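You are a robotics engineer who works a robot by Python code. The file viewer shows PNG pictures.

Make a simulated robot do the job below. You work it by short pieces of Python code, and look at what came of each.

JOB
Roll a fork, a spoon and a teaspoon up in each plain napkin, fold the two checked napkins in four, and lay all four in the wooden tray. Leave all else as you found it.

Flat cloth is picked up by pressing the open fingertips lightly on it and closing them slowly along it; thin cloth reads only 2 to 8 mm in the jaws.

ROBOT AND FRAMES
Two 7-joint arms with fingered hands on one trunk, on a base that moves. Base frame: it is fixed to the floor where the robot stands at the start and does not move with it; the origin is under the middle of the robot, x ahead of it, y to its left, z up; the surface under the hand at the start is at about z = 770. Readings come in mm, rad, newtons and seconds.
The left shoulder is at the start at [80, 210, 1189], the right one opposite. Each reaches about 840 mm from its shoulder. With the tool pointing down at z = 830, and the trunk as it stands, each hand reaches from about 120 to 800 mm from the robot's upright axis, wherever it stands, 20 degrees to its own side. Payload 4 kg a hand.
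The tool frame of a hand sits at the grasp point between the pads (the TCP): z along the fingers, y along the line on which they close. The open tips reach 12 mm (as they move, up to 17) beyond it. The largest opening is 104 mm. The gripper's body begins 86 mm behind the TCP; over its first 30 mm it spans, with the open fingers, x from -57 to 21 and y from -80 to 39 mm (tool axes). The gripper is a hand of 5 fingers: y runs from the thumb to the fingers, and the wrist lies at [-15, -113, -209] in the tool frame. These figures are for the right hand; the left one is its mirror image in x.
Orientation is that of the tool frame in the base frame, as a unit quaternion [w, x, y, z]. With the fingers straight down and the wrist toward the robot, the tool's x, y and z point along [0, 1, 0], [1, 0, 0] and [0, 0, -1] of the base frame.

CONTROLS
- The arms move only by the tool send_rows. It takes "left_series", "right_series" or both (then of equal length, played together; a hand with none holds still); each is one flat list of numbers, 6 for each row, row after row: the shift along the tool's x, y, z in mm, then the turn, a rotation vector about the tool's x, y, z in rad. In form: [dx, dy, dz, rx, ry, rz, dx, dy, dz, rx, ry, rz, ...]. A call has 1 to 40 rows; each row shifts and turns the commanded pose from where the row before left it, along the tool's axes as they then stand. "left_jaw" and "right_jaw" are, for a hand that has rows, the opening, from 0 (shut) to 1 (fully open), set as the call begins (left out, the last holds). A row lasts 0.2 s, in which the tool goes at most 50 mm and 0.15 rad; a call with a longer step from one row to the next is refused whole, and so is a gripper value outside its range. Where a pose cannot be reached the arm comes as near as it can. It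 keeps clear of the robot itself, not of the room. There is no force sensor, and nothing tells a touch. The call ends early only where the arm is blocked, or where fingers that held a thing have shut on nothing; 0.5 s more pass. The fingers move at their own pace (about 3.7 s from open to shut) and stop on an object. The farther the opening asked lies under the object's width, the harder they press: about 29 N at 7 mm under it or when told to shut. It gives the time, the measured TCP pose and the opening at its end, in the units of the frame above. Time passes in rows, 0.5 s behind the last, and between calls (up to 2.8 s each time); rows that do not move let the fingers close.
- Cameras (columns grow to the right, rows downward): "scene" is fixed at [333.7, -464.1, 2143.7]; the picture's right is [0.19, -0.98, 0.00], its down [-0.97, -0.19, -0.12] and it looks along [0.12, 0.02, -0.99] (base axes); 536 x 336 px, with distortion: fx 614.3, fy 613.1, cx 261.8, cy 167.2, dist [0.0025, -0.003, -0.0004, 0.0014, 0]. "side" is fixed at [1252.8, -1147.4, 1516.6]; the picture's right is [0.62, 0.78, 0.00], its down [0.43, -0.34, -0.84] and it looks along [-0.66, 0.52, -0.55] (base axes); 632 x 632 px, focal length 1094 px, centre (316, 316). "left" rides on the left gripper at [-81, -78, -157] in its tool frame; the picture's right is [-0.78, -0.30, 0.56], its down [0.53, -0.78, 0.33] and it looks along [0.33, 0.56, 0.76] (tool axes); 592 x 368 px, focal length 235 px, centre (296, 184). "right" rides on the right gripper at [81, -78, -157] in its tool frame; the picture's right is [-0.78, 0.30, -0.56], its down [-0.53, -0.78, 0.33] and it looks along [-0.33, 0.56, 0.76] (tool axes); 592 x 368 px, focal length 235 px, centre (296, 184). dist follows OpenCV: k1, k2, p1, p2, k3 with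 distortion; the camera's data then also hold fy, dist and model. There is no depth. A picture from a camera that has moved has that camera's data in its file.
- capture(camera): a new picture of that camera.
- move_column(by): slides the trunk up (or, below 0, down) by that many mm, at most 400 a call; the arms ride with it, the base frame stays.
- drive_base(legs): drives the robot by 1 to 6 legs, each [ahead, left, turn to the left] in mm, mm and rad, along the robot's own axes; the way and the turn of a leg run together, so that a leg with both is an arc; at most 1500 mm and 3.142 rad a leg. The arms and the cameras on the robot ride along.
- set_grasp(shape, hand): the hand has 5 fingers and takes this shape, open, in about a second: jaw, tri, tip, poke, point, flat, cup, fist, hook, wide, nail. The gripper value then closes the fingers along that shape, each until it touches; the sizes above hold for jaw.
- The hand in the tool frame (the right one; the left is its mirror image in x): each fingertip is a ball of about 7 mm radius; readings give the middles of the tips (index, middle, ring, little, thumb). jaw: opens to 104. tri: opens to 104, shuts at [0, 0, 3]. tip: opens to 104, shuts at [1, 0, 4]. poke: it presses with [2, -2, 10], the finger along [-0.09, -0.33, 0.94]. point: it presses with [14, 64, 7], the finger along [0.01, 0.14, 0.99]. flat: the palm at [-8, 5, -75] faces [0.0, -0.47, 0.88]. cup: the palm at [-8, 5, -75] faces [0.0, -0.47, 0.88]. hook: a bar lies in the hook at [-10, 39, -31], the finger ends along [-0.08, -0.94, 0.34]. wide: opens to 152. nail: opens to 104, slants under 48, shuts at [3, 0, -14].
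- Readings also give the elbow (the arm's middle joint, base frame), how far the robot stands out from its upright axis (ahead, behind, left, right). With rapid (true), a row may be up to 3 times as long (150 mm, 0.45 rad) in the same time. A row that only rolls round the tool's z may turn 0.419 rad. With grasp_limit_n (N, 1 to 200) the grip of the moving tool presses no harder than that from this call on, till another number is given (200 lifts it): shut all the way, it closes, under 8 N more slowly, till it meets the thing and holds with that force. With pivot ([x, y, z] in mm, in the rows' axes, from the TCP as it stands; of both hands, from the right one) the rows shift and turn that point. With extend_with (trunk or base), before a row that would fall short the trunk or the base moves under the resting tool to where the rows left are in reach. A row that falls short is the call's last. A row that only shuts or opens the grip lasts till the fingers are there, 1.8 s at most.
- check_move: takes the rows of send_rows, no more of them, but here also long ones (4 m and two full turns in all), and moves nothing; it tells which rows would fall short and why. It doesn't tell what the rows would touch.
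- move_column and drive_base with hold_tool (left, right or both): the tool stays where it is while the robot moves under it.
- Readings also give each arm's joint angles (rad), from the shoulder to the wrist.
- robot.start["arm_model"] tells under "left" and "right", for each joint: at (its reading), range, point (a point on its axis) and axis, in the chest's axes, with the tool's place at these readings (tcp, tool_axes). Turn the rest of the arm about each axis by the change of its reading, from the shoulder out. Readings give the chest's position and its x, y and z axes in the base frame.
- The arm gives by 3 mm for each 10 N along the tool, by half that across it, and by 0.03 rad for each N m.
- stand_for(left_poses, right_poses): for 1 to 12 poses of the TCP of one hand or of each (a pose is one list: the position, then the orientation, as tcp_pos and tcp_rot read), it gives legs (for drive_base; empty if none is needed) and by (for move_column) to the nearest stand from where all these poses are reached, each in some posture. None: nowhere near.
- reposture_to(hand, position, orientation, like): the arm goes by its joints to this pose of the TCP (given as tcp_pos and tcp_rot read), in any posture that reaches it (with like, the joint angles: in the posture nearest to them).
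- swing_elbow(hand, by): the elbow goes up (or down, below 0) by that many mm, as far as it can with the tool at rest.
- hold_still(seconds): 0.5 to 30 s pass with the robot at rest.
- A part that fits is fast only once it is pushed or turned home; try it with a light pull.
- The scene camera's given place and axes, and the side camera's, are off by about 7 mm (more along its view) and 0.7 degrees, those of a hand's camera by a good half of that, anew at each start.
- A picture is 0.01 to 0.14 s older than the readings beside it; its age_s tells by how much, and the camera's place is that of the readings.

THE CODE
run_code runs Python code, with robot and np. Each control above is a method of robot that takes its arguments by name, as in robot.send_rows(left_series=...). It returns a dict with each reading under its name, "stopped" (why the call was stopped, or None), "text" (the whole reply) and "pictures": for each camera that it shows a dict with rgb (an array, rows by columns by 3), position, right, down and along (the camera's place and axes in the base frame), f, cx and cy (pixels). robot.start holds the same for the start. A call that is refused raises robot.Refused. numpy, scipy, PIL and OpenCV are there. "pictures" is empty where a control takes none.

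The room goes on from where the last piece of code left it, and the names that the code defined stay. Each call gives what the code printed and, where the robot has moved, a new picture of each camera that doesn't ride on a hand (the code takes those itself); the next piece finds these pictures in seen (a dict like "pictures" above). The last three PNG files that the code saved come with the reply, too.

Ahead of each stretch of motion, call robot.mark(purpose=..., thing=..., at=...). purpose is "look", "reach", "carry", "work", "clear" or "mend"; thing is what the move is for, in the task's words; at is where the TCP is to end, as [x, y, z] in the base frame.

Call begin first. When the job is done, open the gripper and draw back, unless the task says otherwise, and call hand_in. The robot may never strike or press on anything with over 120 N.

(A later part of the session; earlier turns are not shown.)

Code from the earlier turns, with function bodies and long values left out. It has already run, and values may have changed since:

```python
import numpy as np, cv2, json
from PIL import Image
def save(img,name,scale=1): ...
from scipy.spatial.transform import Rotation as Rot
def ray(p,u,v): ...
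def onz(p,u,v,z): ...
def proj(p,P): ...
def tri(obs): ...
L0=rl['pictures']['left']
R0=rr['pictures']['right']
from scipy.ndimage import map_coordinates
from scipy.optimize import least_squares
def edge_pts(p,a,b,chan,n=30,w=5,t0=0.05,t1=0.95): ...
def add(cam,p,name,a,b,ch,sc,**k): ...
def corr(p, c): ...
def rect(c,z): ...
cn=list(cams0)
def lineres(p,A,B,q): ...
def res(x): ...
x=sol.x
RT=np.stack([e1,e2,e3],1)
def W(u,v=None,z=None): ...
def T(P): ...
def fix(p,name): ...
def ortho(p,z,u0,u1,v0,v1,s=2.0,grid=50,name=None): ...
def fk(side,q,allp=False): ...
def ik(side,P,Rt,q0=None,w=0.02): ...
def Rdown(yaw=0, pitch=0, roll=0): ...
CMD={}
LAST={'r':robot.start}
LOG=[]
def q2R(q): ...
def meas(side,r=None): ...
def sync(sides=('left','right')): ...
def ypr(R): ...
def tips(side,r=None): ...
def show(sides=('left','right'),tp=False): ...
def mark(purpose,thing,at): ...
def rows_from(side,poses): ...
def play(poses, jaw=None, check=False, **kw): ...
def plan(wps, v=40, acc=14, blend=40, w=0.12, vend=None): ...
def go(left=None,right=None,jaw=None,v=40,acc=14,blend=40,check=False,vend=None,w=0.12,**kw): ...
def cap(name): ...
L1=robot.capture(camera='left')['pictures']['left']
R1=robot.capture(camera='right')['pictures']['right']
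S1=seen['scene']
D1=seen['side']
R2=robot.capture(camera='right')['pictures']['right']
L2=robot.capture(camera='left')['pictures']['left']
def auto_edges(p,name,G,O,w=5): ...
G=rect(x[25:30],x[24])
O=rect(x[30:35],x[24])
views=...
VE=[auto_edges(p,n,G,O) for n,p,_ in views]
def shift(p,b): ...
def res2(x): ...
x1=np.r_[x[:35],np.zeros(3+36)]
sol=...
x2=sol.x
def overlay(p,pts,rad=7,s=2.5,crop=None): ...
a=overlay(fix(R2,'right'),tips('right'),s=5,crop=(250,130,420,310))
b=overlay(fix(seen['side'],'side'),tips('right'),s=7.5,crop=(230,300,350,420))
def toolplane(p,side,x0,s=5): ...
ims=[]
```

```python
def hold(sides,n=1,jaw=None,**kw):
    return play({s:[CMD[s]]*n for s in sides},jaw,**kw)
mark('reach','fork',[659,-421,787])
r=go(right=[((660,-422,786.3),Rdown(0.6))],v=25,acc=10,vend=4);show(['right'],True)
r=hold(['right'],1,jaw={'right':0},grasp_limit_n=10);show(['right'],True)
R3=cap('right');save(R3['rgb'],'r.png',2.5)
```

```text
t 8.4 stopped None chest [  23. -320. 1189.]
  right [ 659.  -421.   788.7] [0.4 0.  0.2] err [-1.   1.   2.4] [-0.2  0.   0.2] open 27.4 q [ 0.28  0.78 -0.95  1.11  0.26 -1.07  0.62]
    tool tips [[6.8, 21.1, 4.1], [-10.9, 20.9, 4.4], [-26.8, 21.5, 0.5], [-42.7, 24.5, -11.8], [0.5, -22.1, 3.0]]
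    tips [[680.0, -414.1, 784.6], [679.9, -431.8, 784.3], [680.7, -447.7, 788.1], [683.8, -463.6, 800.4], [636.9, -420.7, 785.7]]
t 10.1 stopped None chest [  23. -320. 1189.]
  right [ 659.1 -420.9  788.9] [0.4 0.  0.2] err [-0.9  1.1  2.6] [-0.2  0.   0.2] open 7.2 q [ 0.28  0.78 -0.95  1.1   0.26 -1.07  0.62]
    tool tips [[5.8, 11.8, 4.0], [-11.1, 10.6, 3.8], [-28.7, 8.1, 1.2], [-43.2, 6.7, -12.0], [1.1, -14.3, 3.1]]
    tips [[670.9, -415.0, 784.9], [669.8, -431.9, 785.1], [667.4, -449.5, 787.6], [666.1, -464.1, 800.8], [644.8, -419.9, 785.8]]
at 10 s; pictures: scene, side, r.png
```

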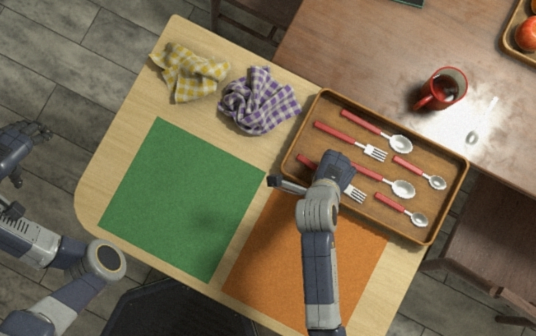

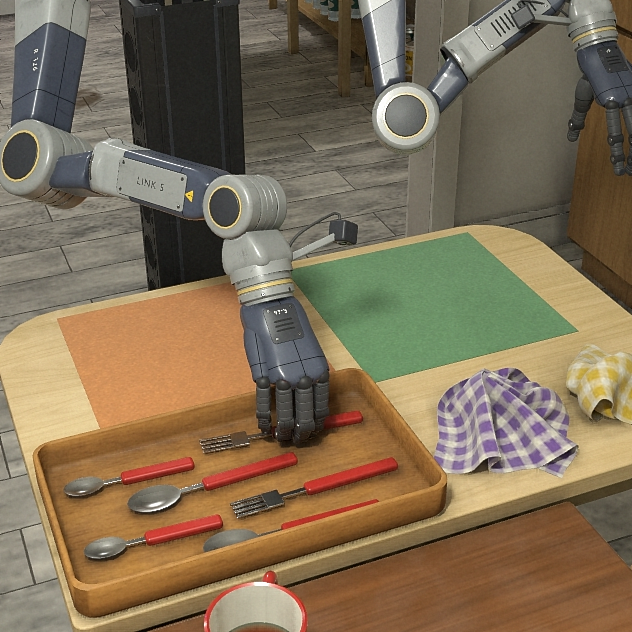

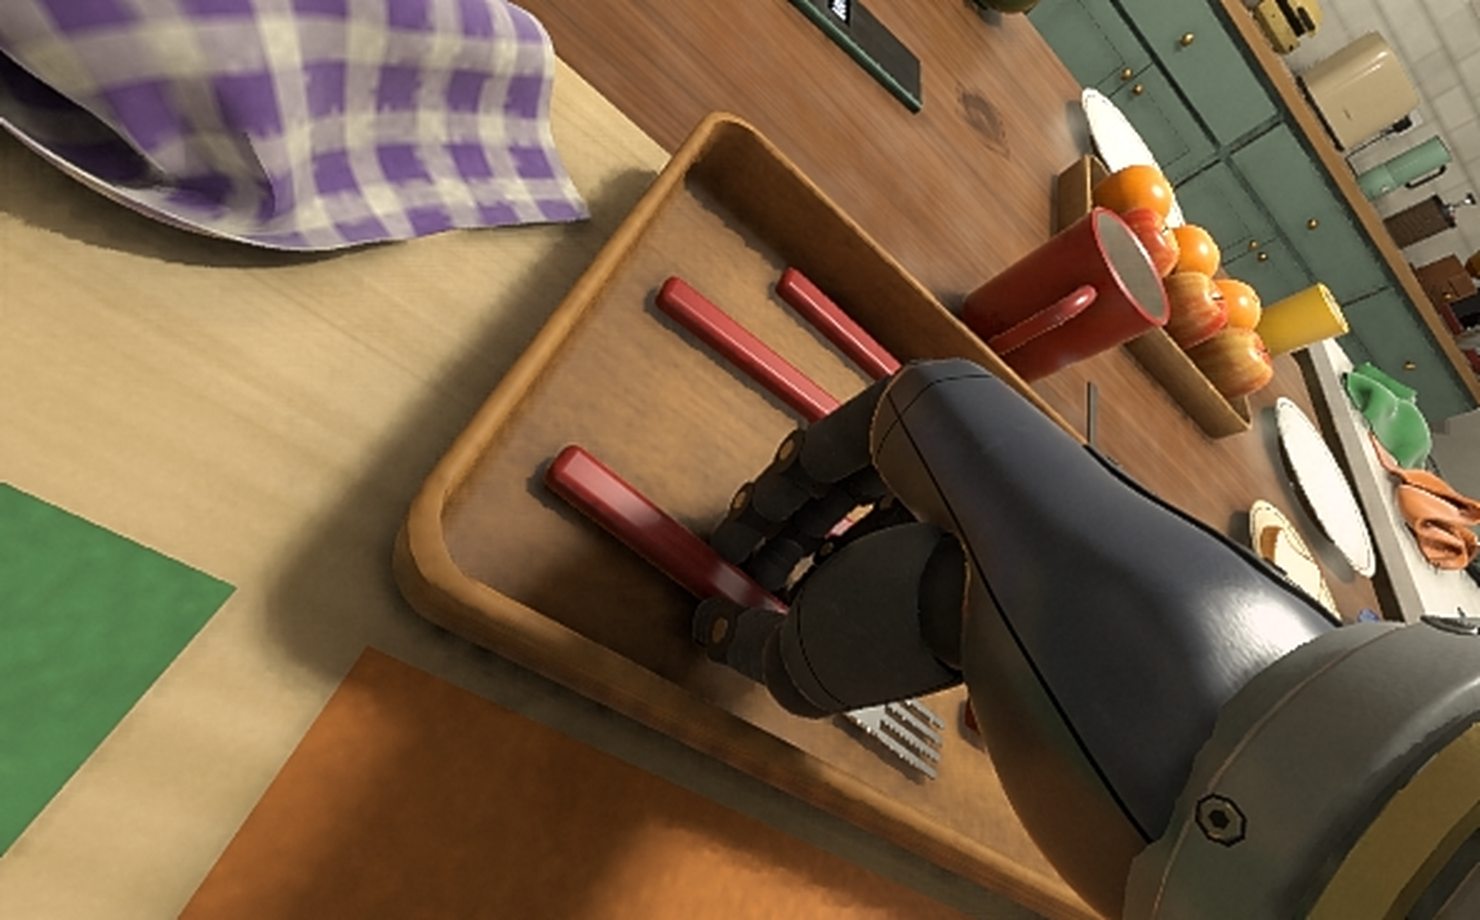

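```python
mark('carry','fork',[398,-147,783])
r=go(right=[((660,-422,850),Rdown(0.6)),((400,-150,860),Rdown(5)),((400,-148,795),Rdown(5))],blend=35,vend=7);show(['right'],True)
R3=cap('right');save(R3['rgb'],'r.png',2)
def multi(z,u0,u1,v0,v1,s=3,cams=('right','scene','side'),grid=20,name='a.png',cols=2):
    ims=[ortho(cap(n),z,u0,u1,v0,v1,s,grid=grid) for n in cams]
    while len(ims)%cols: ims.append(np.zeros_like(ims[0]))
    Image.fromarray(np.vstack([np.hstack(ims[i:i+cols]) for i in range(0,len(ims),cols)])).save(name)
multi(793,340,460,-300,-40,3,cols=1)
```

```text
t 13.7 stopped None chest [  23. -319. 1189.]
  right [ 398.5 -146.2  800. ] [ 4.9  0.2 -0. ] err [-1.5  1.8  5. ] [-0.1  0.2 -0. ] open 6.2 q [-0.43  0.7  -1.08  1.37 -0.03 -1.59  1.37]
    tool tips [[5.8, 11.8, 4.0], [-10.0, 10.8, 4.1], [-28.1, 7.0, 0.1], [-43.2, 6.7, -12.0], [-0.5, -13.3, 4.3]]
    tips [[409.7, -139.5, 796.0], [410.1, -155.3, 795.9], [407.9, -173.6, 799.9], [408.9, -188.7, 812.0], [385.3, -147.9, 795.7]]
at 14 s; pictures: scene, side, r.png, a.png
```

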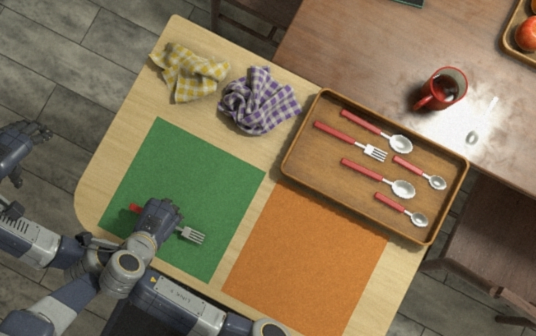

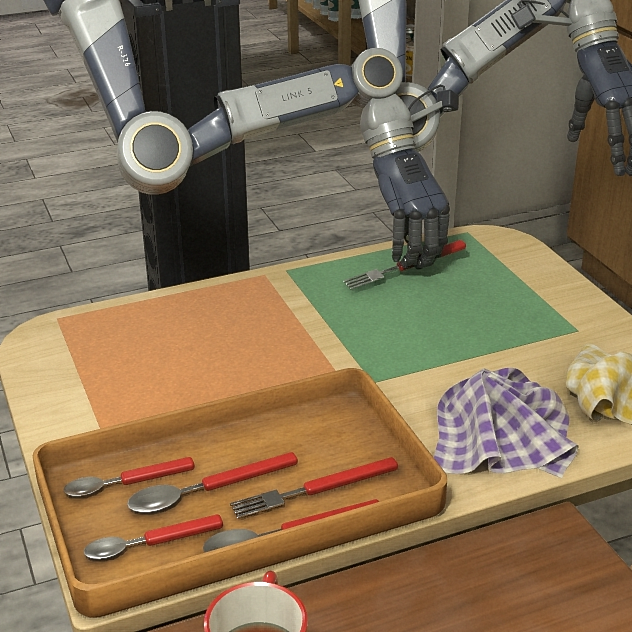

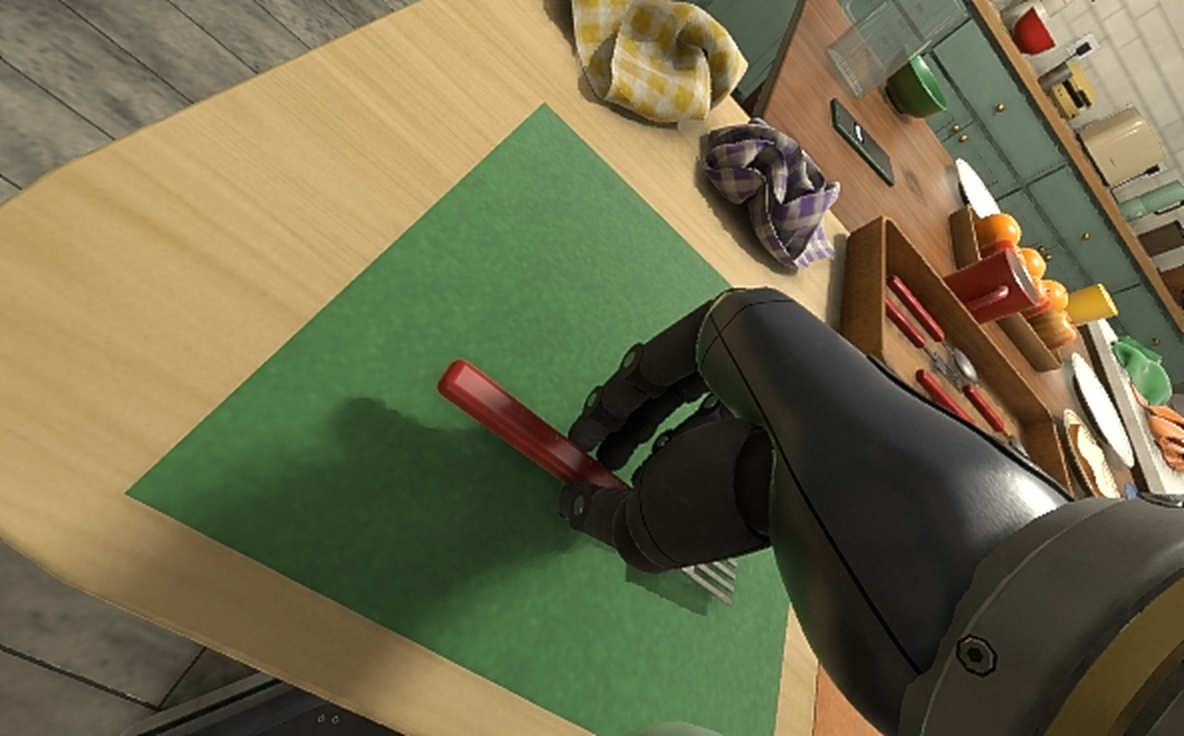

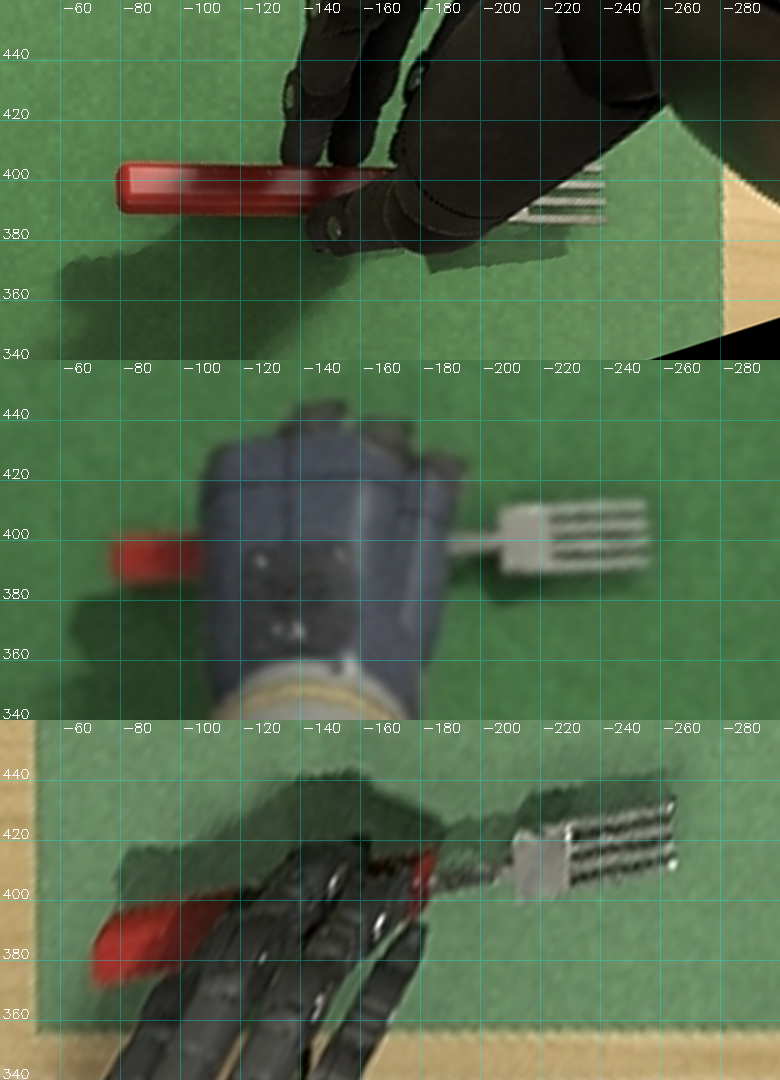

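```python
sync()
r=go(right=[((398,-147,783.3),Rdown(3))],v=10,acc=6,vend=4);show(['right'])
mark('clear','fork',[398,-147,800])
r=hold(['right'],1,jaw={'right':27});show(['right'])
sync()
mark('reach','spoon',[704,-528,825])
r=go(right=[((398,-147,860),Rdown(3)),((704,-528,870),Rdown(2)),((704,-528,822),Rdown(2))],blend=45,vend=8);show(['right'],True)
multi(786,640,780,-700,-420,3,cols=1)
ortho(cap('scene'),778,300,620,-340,0,2.5,name='b.png');
```

```text
t 14.2 stopped None chest [  23. -319. 1189.]
  right [ 399.  -146.8  799.3] [ 4.9  0.2 -0. ] err [ 1.   0.2 16. ] [ 1.9  0.2 -0. ] open 6.2 q [-0.43  0.69 -1.08  1.37 -0.03 -1.59  1.36]
t 15.6 stopped None chest [  23. -319. 1189.]
  right [ 399.  -146.8  799.4] [ 4.9  0.2 -0. ] err [ 1.   0.2 16.1] [ 1.9  0.2 -0. ] open 26.0 q [-0.43  0.69 -1.08  1.37 -0.03 -1.59  1.36]
t 19.8 stopped None chest [  23. -321. 1189.]
  right [ 703.8 -528.1  823.5] [ 2.1 -0.3 -0.2] err [-0.2 -0.1  1.5] [ 0.1 -0.3 -0.2] open 26.2 q [ 0.43  0.9  -0.85  0.99  0.47 -1.02  0.26]
    tool tips [[6.2, 21.4, 4.4], [-10.7, 20.9, 4.3], [-28.3, 20.9, 0.1], [-43.2, 22.6, -12.0], [0.5, -20.8, 3.3]]
    tips [[724.9, -521.1, 819.2], [725.1, -538.0, 819.3], [725.7, -555.6, 823.6], [727.9, -570.4, 835.8], [683.0, -528.4, 820.1]]
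at 20 s; pictures: scene, side, a.png, b.png
```

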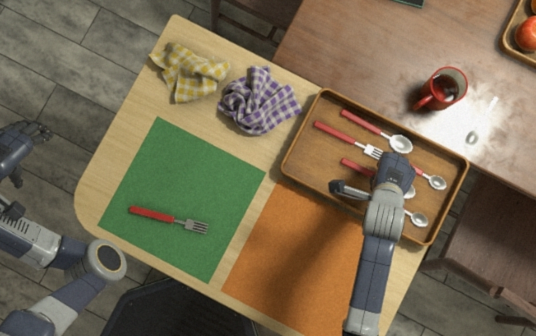

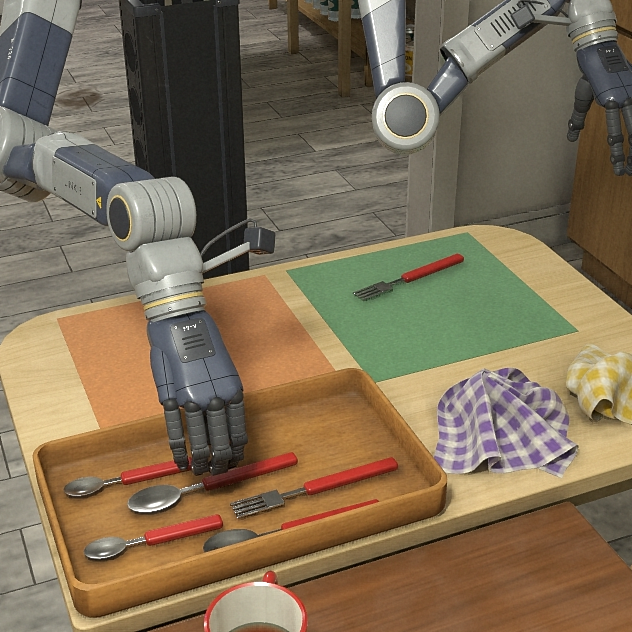

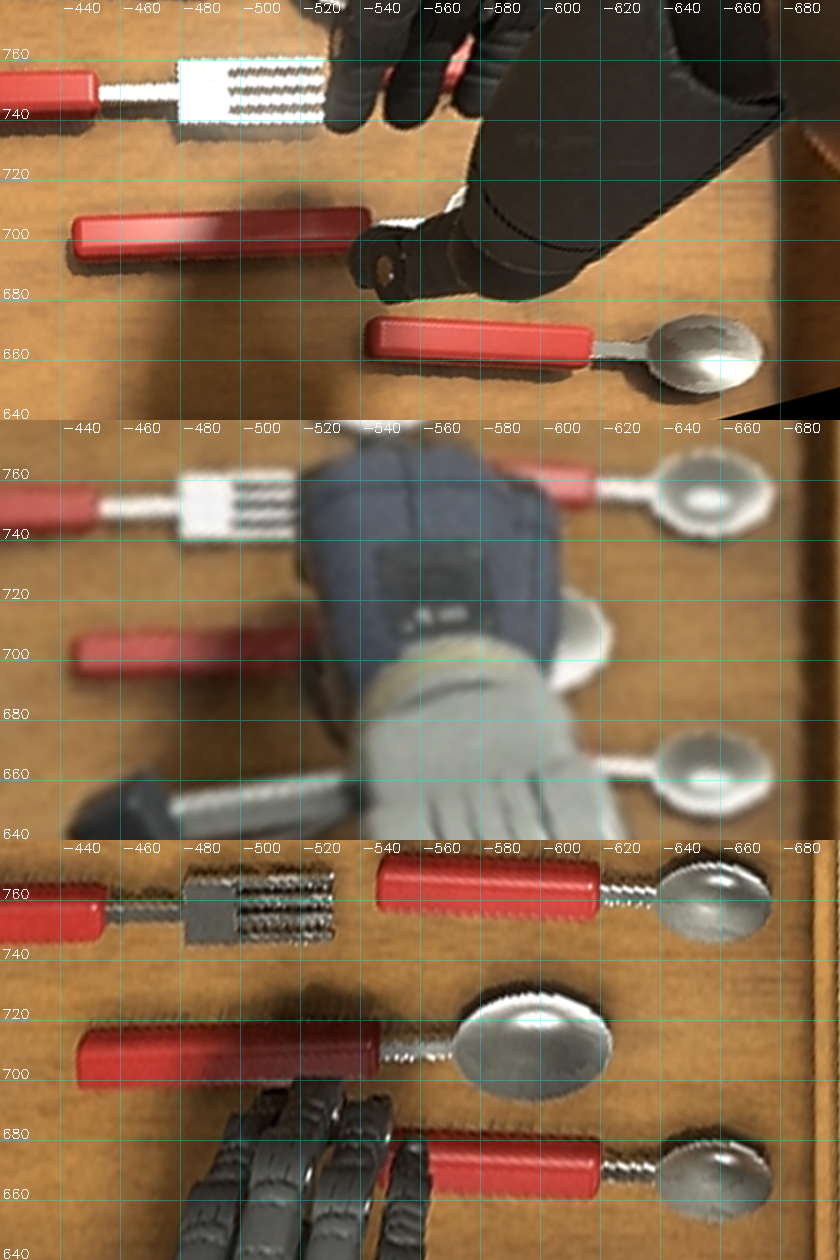

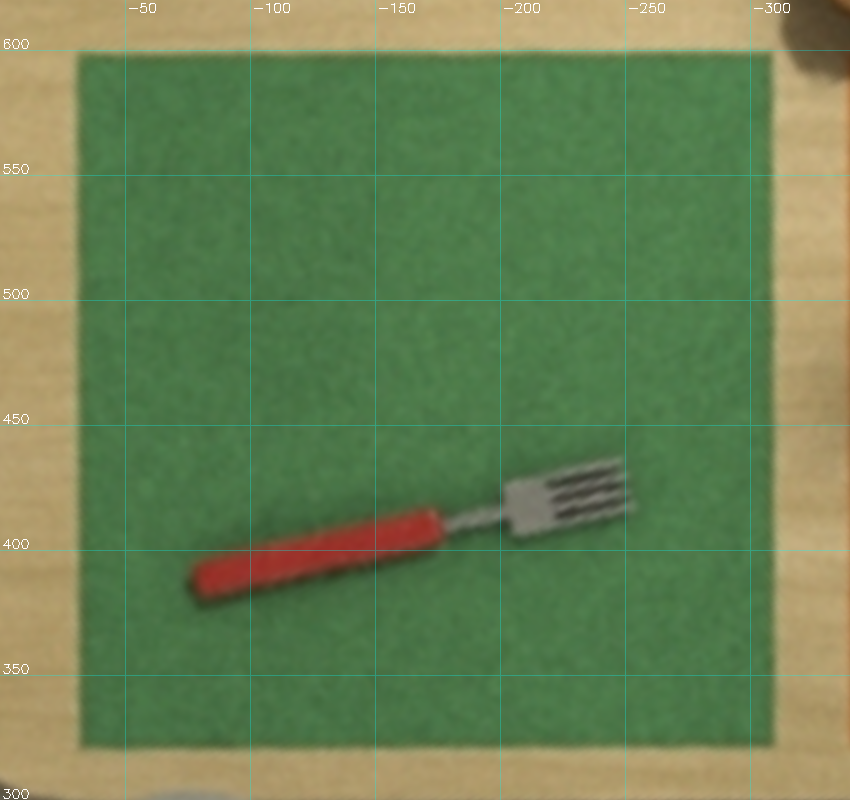

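```python
for l in LOG[-5:]:
    print([ln for ln in l['text'].split('\n') if not ln.startswith(('left_','right_f','right_shape','chest','stands','trunk'))]);print({k:v for k,v in l.items() if k not in robot.start});print()
```

```text
['time: 10.1', 'right_tcp_pos: [515.4, -588.2, 788.9]', 'right_tcp_rot: [-0.001, 0.798, 0.603, 0.001]', 'right_opening: 7.2', 'right_joint angles: [0.283, 0.784, -0.949, 1.105, 0.258, -1.07, 0.616]', 'right_elbow: [114.0, -659.0, 968.0]', "right joints allow a turn about the tool's z of: [1.396, -1.396]", 'robot x, y, heading: [-68.8, -313.9, -0.275]']
{"right joints allow a turn about the tool's z of": [1.396, -1.396]}

['time: 13.7', 'right_tcp_pos: [341.8, -251.7, 800.0]', 'right_tcp_rot: [-0.001, 0.773, 0.634, -0.001]', 'right_opening: 6.2', 'right_joint angles: [-0.433, 0.695, -1.082, 1.368, -0.031, -1.59, 1.367]', 'right_elbow: [135.0, -526.0, 952.0]', 'right hand out of reach, approached as far as the arm can: row 16 (row 16: the arm would meet the other arm; short by 5.0 mm and 0.0 rad)', "right joints allow a turn about the tool's z of: [0.0, -2.967]", 'robot x, y, heading: [-68.8, -313.9, -0.275]']
{'right hand out of reach, approached as far as the arm can': 'row 16 (row 16: the arm would meet the other arm; short by 5.0 mm and 0.0 rad)', "right joints allow a turn about the tool's z of": [0.0, -2.967]}

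['time: 14.2', 'right_tcp_pos: [342.1, -252.4, 799.3]', 'right_tcp_rot: [-0.001, 0.773, 0.634, -0.001]', 'right_opening: 6.2', 'right_joint angles: [-0.431, 0.693, -1.082, 1.368, -0.031, -1.588, 1.365]', 'right_elbow: [135.0, -526.0, 952.0]', 'right hand out of reach, approached as far as the arm can: row 1 (row 1: the arm would meet the other arm; short by 5.0 mm and 0.017 rad)', "right joints allow a turn about the tool's z of: [0.0, -2.967]", 'robot x, y, heading: [-68.8, -313.9, -0.275]']
{'right hand out of reach, approached as far as the arm can': 'row 1 (row 1: the arm would meet the other arm; short by 5.0 mm and 0.017 rad)', "right joints allow a turn about the tool's z of": [0.0, -2.967]}

['time: 15.6', 'right_tcp_pos: [342.1, -252.4, 799.4]', 'right_tcp_rot: [-0.001, 0.773, 0.634, -0.001]', 'right_opening: 26.0', 'right_joint angles: [-0.431, 0.693, -1.082, 1.368, -0.031, -1.588, 1.365]', 'right_elbow: [135.0, -526.0, 952.0]', "right joints allow a turn about the tool's z of: [0.0, -2.967]", 'robot x, y, heading: [-68.8, -313.9, -0.275]']
{"right joints allow a turn about the tool's z of": [0.0, -2.967]}

['time: 19.8', 'right_tcp_pos: [528.3, -703.6, 823.5]', 'right_tcp_rot: [0.003, 0.789, 0.615, 0.0]', 'right_opening: 26.2', 'right_joint angles: [0.426, 0.899, -0.85, 0.986, 0.468, -1.023, 0.265]', 'right_elbow: [113.0, -695.0, 992.0]', "right joints allow a turn about the tool's z of: [1.396, -1.047]", 'robot x, y, heading: [-68.8, -313.9, -0.275]']
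{"right joints allow a turn about the tool's z of": [1.396, -1.047]}
at 20 s; pictures: none, as the robot has not moved
```

```python
class Halt(Exception): pass
def short(r): return [(k,v) for k,v in r.items() if 'reach' in k and isinstance(v,str)]
def play(poses,jaw=None,check=False,force=False,**kw):
    n=len(next(iter(poses.values())));r=None
    for i0 in range(0,n,40):
        a={s+'_series':rows_from(s,ps[i0:i0+40]) for s,ps in poses.items()}
        if check or (not force and n>1):
            c=robot.check_move(**a)
            if check: print(c['text']);return c
            if not check_ok(c): print(c['text']);raise Halt('check')
        if jaw and i0==0:
            for s in jaw: a[s+'_jaw']=float(np.clip(jaw[s]/104,0,1))
        r=robot.send_rows(**a,**kw);LAST['r']=r;LOG.append({k:v for k,v in r.items() if k!='pictures'})
        for s,ps in poses.items(): CMD[s]=(np.array(ps[i0:i0+40][-1][0],float),ps[i0:i0+40][-1][1])
        if r['stopped'] or short(r):
            print('STOPPED',r['stopped'],short(r));show();raise Halt('run')
    return r
sync()
c=go(right=[((704.5,-528,788),Rdown(2))],v=20,acc=10,vend=5,check=True);print({k:v for k,v in c.items() if k!='text'})
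c=go(right=[((1004.5,-528,788),Rdown(2))],v=40,check=True);print({k:v for k,v in c.items() if k!='text'})
print(T(LAST['r']['left_elbow']),T(LAST['r']['right_elbow']))
```

```text
every row is in reach
right fingertips at the last pose, as now bent (base frame): [[551.0, -703.0, 784.0], [547.0, -719.0, 784.0], [542.0, -736.0, 788.0], [541.0, -751.0, 800.0], [509.0, -698.0, 785.0]]
{'stopped': None, 'every row is in reach': '', 'right fingertips at the last pose, as now bent (base frame)': [[551.0, -703.0, 784.0], [547.0, -719.0, 784.0], [542.0, -736.0, 788.0], [541.0, -751.0, 800.0], [509.0, -698.0, 785.0]], 'pictures': {}}
right hand would fall short: row 4, 5, 6, 7, 8, 9, 10 (row 4: joint 4 at its end (1 is at the shoulder); short by 25.0 mm and 0.0 rad; no clear posture reaches the last pose from here; it does with the base 300.0 mm ahead and 0.0 to the left; with extend_with the robot looks for a place from which the rows are in reach)
right fingertips at the last pose, as now bent (base frame): [[839.0, -787.0, 784.0], [835.0, -804.0, 784.0], [831.0, -820.0, 788.0], [829.0, -835.0, 800.0], [797.0, -783.0, 785.0]]
{'stopped': None, 'right hand would fall short': 'row 4, 5, 6, 7, 8, 9, 10 (row 4: joint 4 at its end (1 is at the shoulder); short by 25.0 mm and 0.0 rad; no clear posture reaches the last pose from here; it does with the base 300.0 mm ahead and 0.0 to the left; with extend_with the robot looks for a place from which the rows are in reach)', 'right fingertips at the last pose, as now bent (base frame)': [[839.0, -787.0, 784.0], [835.0, -804.0, 784.0], [831.0, -820.0, 788.0], [829.0, -835.0, 800.0], [797.0, -783.0, 785.0]], 'pictures': {}}
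[ 257.514 -108.405  934.   ] [ 302.575 -635.8    992.   ]
at 20 s; pictures: scene, side
```

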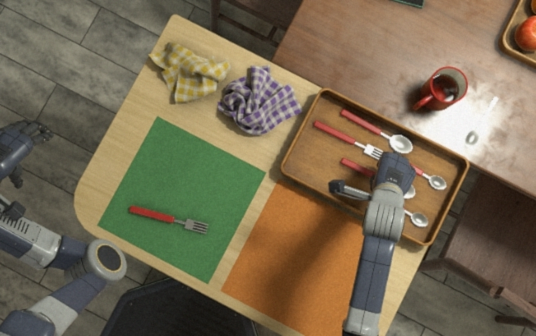

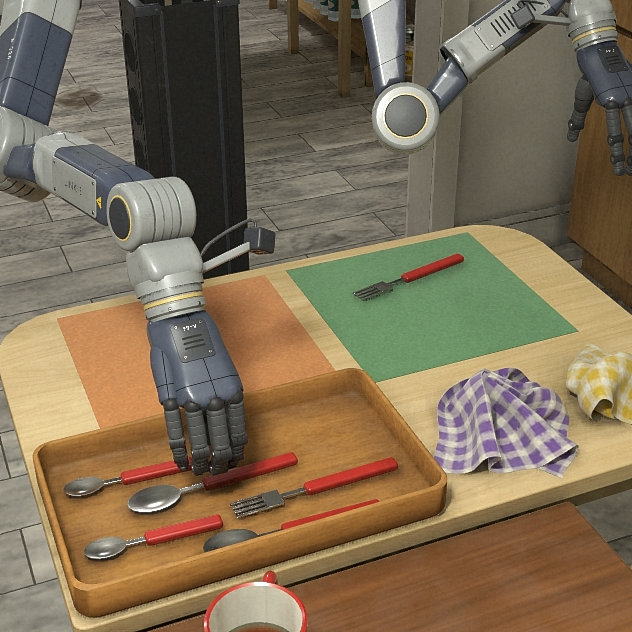

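```python
def check_ok(c): return 'fall short' not in c['text']
sync()
mark('reach','spoon',[704.5,-528,788])
r=go(right=[((704.5,-528,787.8),Rdown(2))],v=20,acc=10,vend=5);show(['right'])
r=hold(['right'],1,jaw={'right':0},grasp_limit_n=10);show(['right'],True)
sync()
mark('carry','spoon',[411,-474,783])
r=go(right=[((704,-528,850),Rdown(2)),((411,-474,855),Rdown(3)),((411,-474,798),Rdown(3))],blend=35,vend=7);show(['right'],True)
multi(795,350,470,-620,-350,3,cols=1)
```

```text
t 20.8 stopped None chest [  23. -321. 1189.]
  right [ 704.7 -528.2  788.9] [ 2.1 -0.1  0.3] err [ 0.2 -0.2  1.1] [ 0.1 -0.1  0.3] open 26.2 q [ 0.4   0.87 -0.84  0.9   0.47 -0.93  0.24]
t 22.5 stopped None chest [  23. -321. 1189.]
  right [ 704.3 -528.2  787.5] [2.1 0.  0.3] err [-0.2 -0.2 -0.3] [0.1 0.  0.3] open 8.2 q [ 0.4   0.87 -0.84  0.9   0.47 -0.93  0.24]
    tool tips [[6.3, 7.8, 2.6], [-11.3, 7.6, 2.8], [-27.8, 5.1, 0.2], [-43.0, 7.3, -12.1], [0.1, -7.1, 1.8]]
    tips [[711.9, -521.6, 784.9], [712.3, -539.2, 784.6], [710.4, -555.8, 787.1], [713.2, -571.0, 799.4], [697.2, -528.4, 785.7]]
t 25.7 stopped None chest [  22. -320. 1189.]
  right [ 411.  -472.9  798.1] [ 2.9  0.1 -0.2] err [0.  1.1 0.1] [-0.1  0.1 -0.2] open 0.0 q [ 0.95 -0.39 -0.88  2.08 -0.16 -1.19 -0.23]
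    tool tips [[6.3, 4.6, 4.5], [-10.8, 1.7, 2.8], [-28.5, 0.2, 0.6], [-43.6, 2.6, -11.5], [-0.1, -7.0, 2.1]]
    tips [[415.3, -466.4, 793.6], [413.2, -483.7, 795.3], [412.6, -501.4, 797.6], [415.8, -516.3, 809.7], [404.0, -473.4, 796.0]]
at 26 s; pictures: scene, side, a.png
```

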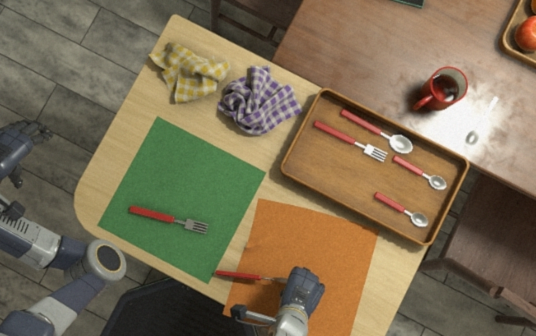

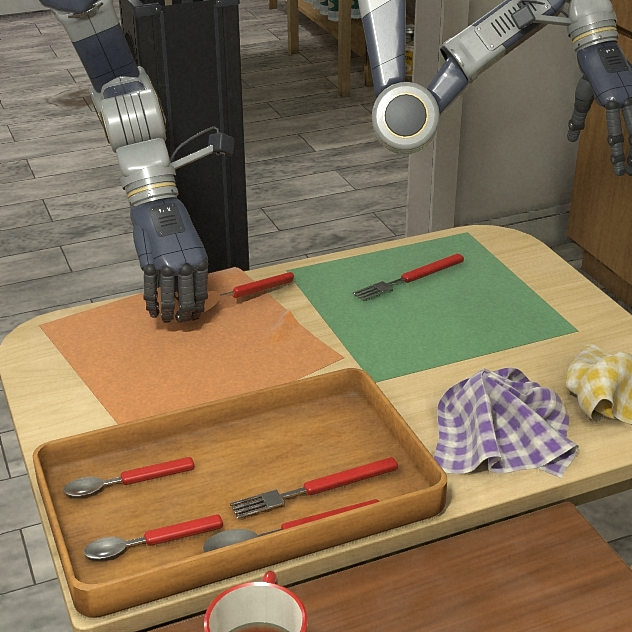

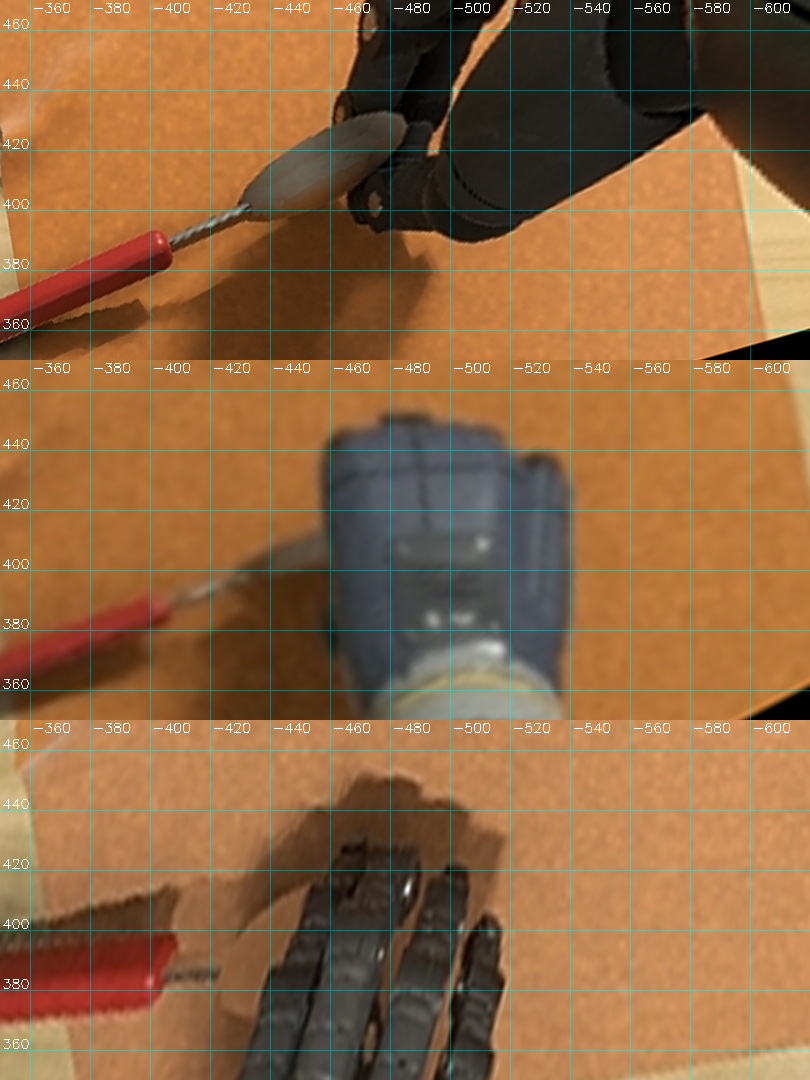

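```python
R4=cap('right');D4=cap('side');S4=cap('scene')
save(R4['rgb'],'r.png',2.5)
save(D4['rgb'][230:430,20:370],'d.png',4)
ortho(S4,772,250,650,-720,-250,2.5,name='b.png');
for l in LOG[-3:]: print(l['text'],'\n')
```

```text
time: 20.8
left_tcp_pos: [407.3, 8.1, 899.3]
left_tcp_rot: [0.0, 0.798, 0.603, -0.001]
left_opening: 103.7
left_shape: jaw
left_fingertips: [[-6.0, 58.2, 3.8], [10.4, 58.7, 3.9], [27.4, 59.9, 0.0], [43.3, 57.2, -18.8], [0.2, -58.7, 2.1]]
left_joint angles: [0.115, 0.588, 1.059, 1.918, 0.089, -1.951, -1.122]
left_elbow: [217.0, -176.0, 934.0]
right_tcp_pos: [529.2, -704.0, 788.9]
right_tcp_rot: [-0.001, 0.789, 0.615, 0.003]
right_opening: 26.2
right_shape: jaw
right_fingertips: [[5.7, 18.5, 3.9], [-10.7, 20.9, 4.3], [-28.3, 20.9, 0.1], [-43.2, 22.6, -12.0], [0.5, -20.8, 3.3]]
right_joint angles: [0.403, 0.867, -0.845, 0.899, 0.466, -0.927, 0.243]
right_elbow: [112.0, -687.0, 985.0]
right joints allow a turn about the tool's z of: [1.222, -0.873]
trunk travel left (down, up): [-564.0, 276.0]
robot x, y, heading: [-68.8, -313.9, -0.275]
stands out: [740.0, 270.0, 500.0, 380.0]
chest position: [-67.3, -314.3, 1189.1]
chest axes: [[0.9625, -0.2711, -0.0025], [0.2711, 0.9625, -0.0002], [0.0025, -0.0005, 1.0]] 

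time: 22.5
left_tcp_pos: [407.4, 8.1, 899.2]
left_tcp_rot: [0.0, 0.798, 0.603, -0.001]
left_opening: 103.7
left_shape: jaw
left_fingertips: [[-6.0, 58.2, 3.8], [10.4, 58.7, 3.9], [27.4, 59.9, 0.0], [43.3, 57.2, -18.8], [0.2, -58.7, 2.1]]
left_joint angles: [0.115, 0.588, 1.059, 1.918, 0.089, -1.951, -1.122]
left_elbow: [217.0, -176.0, 934.0]
right_tcp_pos: [528.8, -703.9, 787.5]
right_tcp_rot: [-0.002, 0.789, 0.615, 0.002]
right_opening: 8.2
right_shape: jaw
right_fingertips: [[6.3, 7.8, 2.6], [-11.3, 7.6, 2.8], [-27.8, 5.1, 0.2], [-43.0, 7.3, -12.1], [0.1, -7.1, 1.8]]
right_joint angles: [0.401, 0.866, -0.845, 0.897, 0.466, -0.927, 0.244]
right_elbow: [112.0, -687.0, 985.0]
right joints allow a turn about the tool's z of: [1.222, -0.873]
trunk travel left (down, up): [-564.0, 276.0]
robot x, y, heading: [-68.8, -313.9, -0.275]
stands out: [730.0, 270.0, 500.0, 380.0]
chest position: [-67.1, -314.3, 1189.0]
chest axes: [[0.9625, -0.2711, -0.0027], [0.2711, 0.9625, -0.0002], [0.0027, -0.0005, 1.0]] 

time: 25.7
left_tcp_pos: [407.5, 8.5, 899.0]
left_tcp_rot: [0.0, 0.798, 0.603, -0.001]
left_opening: 103.7
left_shape: jaw
left_fingertips: [[-6.0, 58.2, 3.8], [10.4, 58.7, 3.9], [27.4, 59.9, 0.0], [43.3, 57.2, -18.8], [0.2, -58.7, 2.1]]
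left_joint angles: [0.113, 0.59, 1.058, 1.916, 0.087, -1.95, -1.121]
left_elbow: [217.0, -176.0, 934.0]
right_tcp_pos: [262.6, -568.9, 798.1]
right_tcp_rot: [0.0, 0.784, 0.62, -0.002]
right_opening: 0.0
right_shape: jaw
right_fingertips: [[6.3, 4.6, 4.5], [-10.8, 1.7, 2.8], [-28.5, 0.2, 0.6], [-43.6, 2.6, -11.5], [-0.1, -7.0, 2.1]]
right_joint angles: [0.949, -0.386, -0.885, 2.082, -0.164, -1.189, -0.234]
right_elbow: [-107.0, -426.0, 915.0]
right joints allow a turn about the tool's z of: [1.92, -4.189]
trunk travel left (down, up): [-564.0, 276.0]
robot x, y, heading: [-68.8, -313.9, -0.275]
stands out: [450.0, 270.0, 500.0, 300.0]
chest position: [-68.2, -313.3, 1188.7]
chest axes: [[0.9625, -0.2711, -0.0015], [0.2711, 0.9625, -0.0007], [0.0017, 0.0003, 1.0]]
at 26 s; pictures: r.png, d.png, b.png
```

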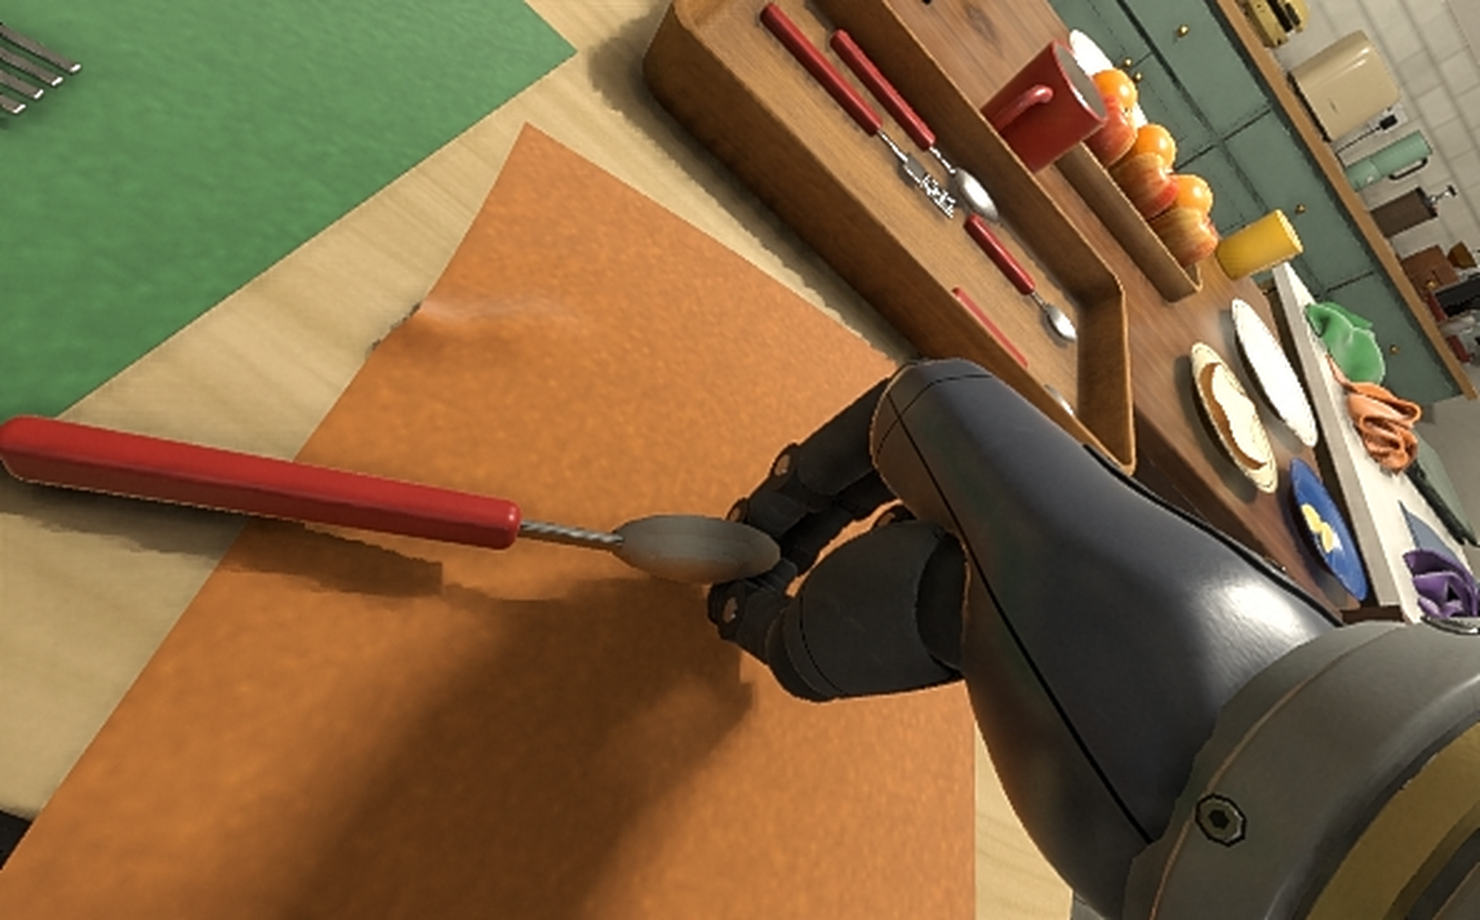

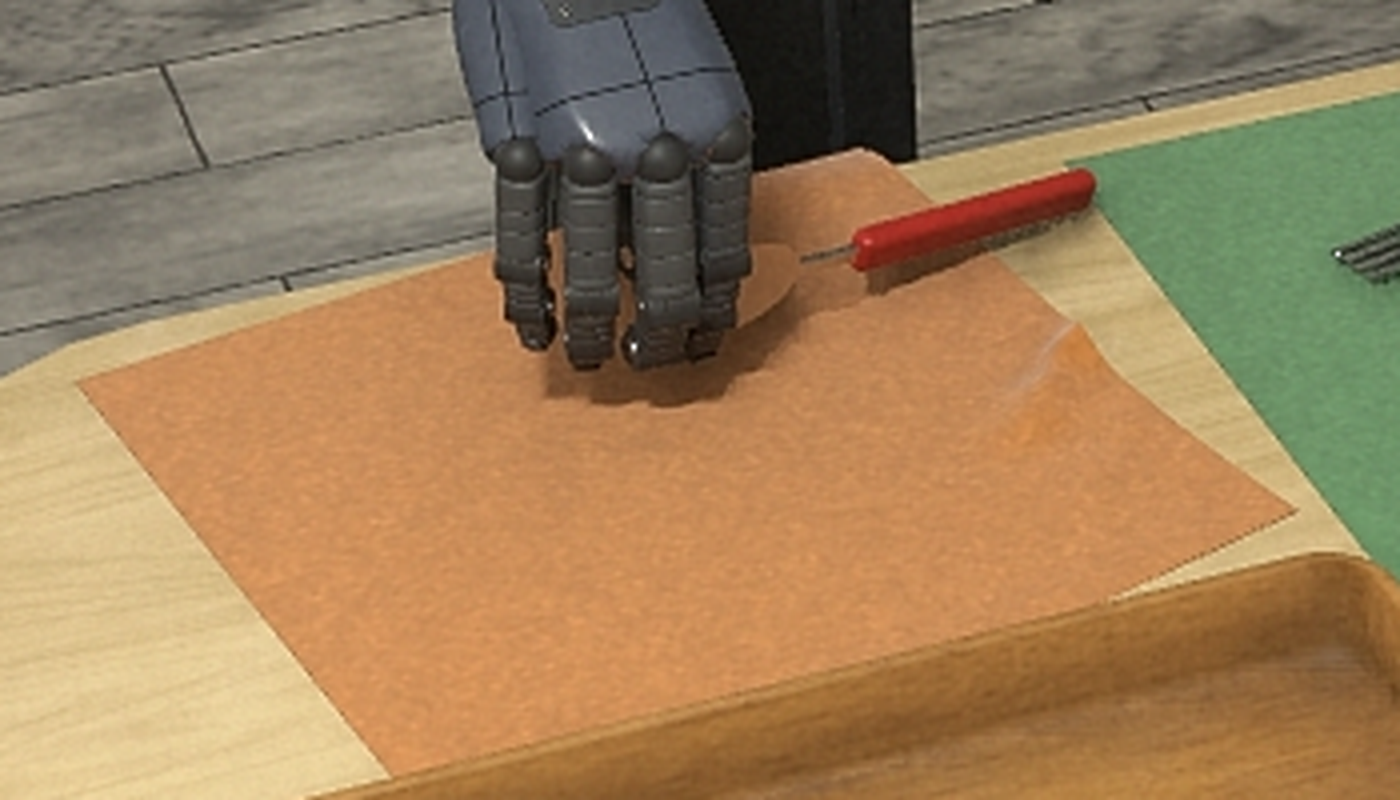

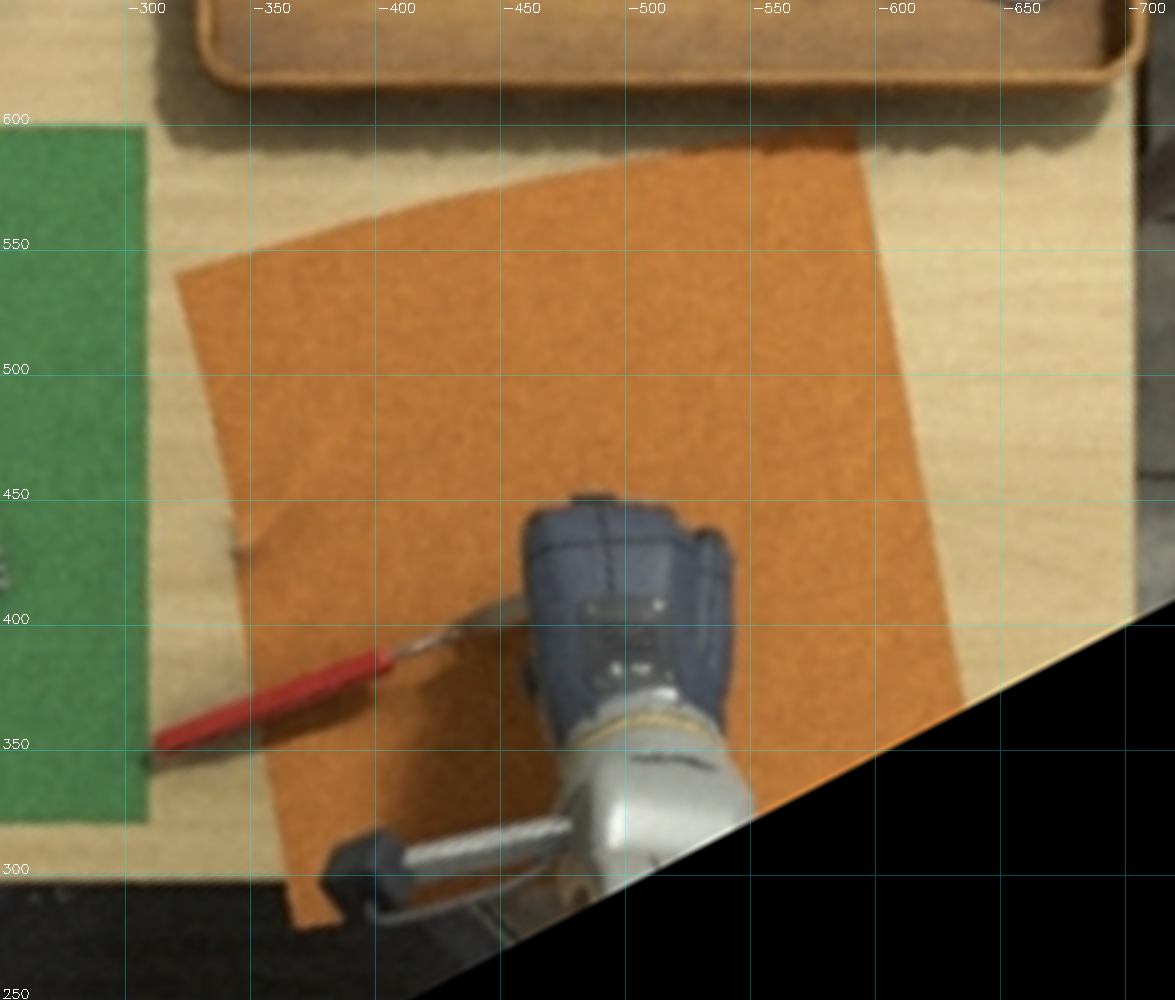

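```python
sync()
mark('mend','spoon',[411,-473,786])
r=go(right=[((411,-473,785.5),Rdown(3,-20))],v=10,acc=5,vend=4);show(['right'],True)
p0=CMD['right'][0]
r=play({'right':[(p0+[0,0,dz],Rdown(3,-20)) for dz in (0,0,1.5,3,5,7,9,11,16,24)]},jaw={'right':44});show(['right'],True)
R4=cap('right');D4=cap('side');S4=cap('scene')
save(R4['rgb'],'r.png',2)
save(D4['rgb'][230:430,20:370],'d.png',3)
```

```text
t 27.6 stopped None chest [  22. -320. 1188.]
  right [ 410.8 -473.   785.8] [  2.9 -19.9   0.1] err [-0.2  0.   0.3] [-0.1  0.1  0.1] open 0.0 q [ 0.42 -0.58 -0.35  2.04  0.07 -0.52 -0.31]
    tool tips [[6.3, 4.6, 4.5], [-10.8, 1.7, 2.8], [-28.5, 0.2, 0.6], [-43.6, 2.6, -11.5], [-1.1, -6.2, 2.1]]
    tips [[416.3, -466.4, 783.1], [413.9, -483.6, 783.7], [412.7, -501.4, 785.3], [411.6, -516.6, 797.4], [405.8, -474.4, 781.7]]
t 31.1 stopped None chest [  22. -320. 1188.]
  right [ 410.5 -472.8  810.3] [  2.9 -20.1  -0. ] err [-0.5  0.2  0.8] [-0.1 -0.1 -0. ] open 44.3 q [ 0.44 -0.59 -0.39  2.12  0.03 -0.59 -0.29]
    tool tips [[6.2, 29.4, 4.1], [-10.2, 27.7, 3.3], [-27.3, 29.0, 1.6], [-41.8, 31.8, -11.9], [-0.2, -30.0, 3.4]]
    tips [[439.2, -465.1, 816.5], [438.2, -481.6, 816.7], [439.7, -498.6, 818.8], [438.4, -513.2, 832.4], [383.6, -474.4, 796.8]]
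at 31 s; pictures: scene, side, r.png, d.png
```

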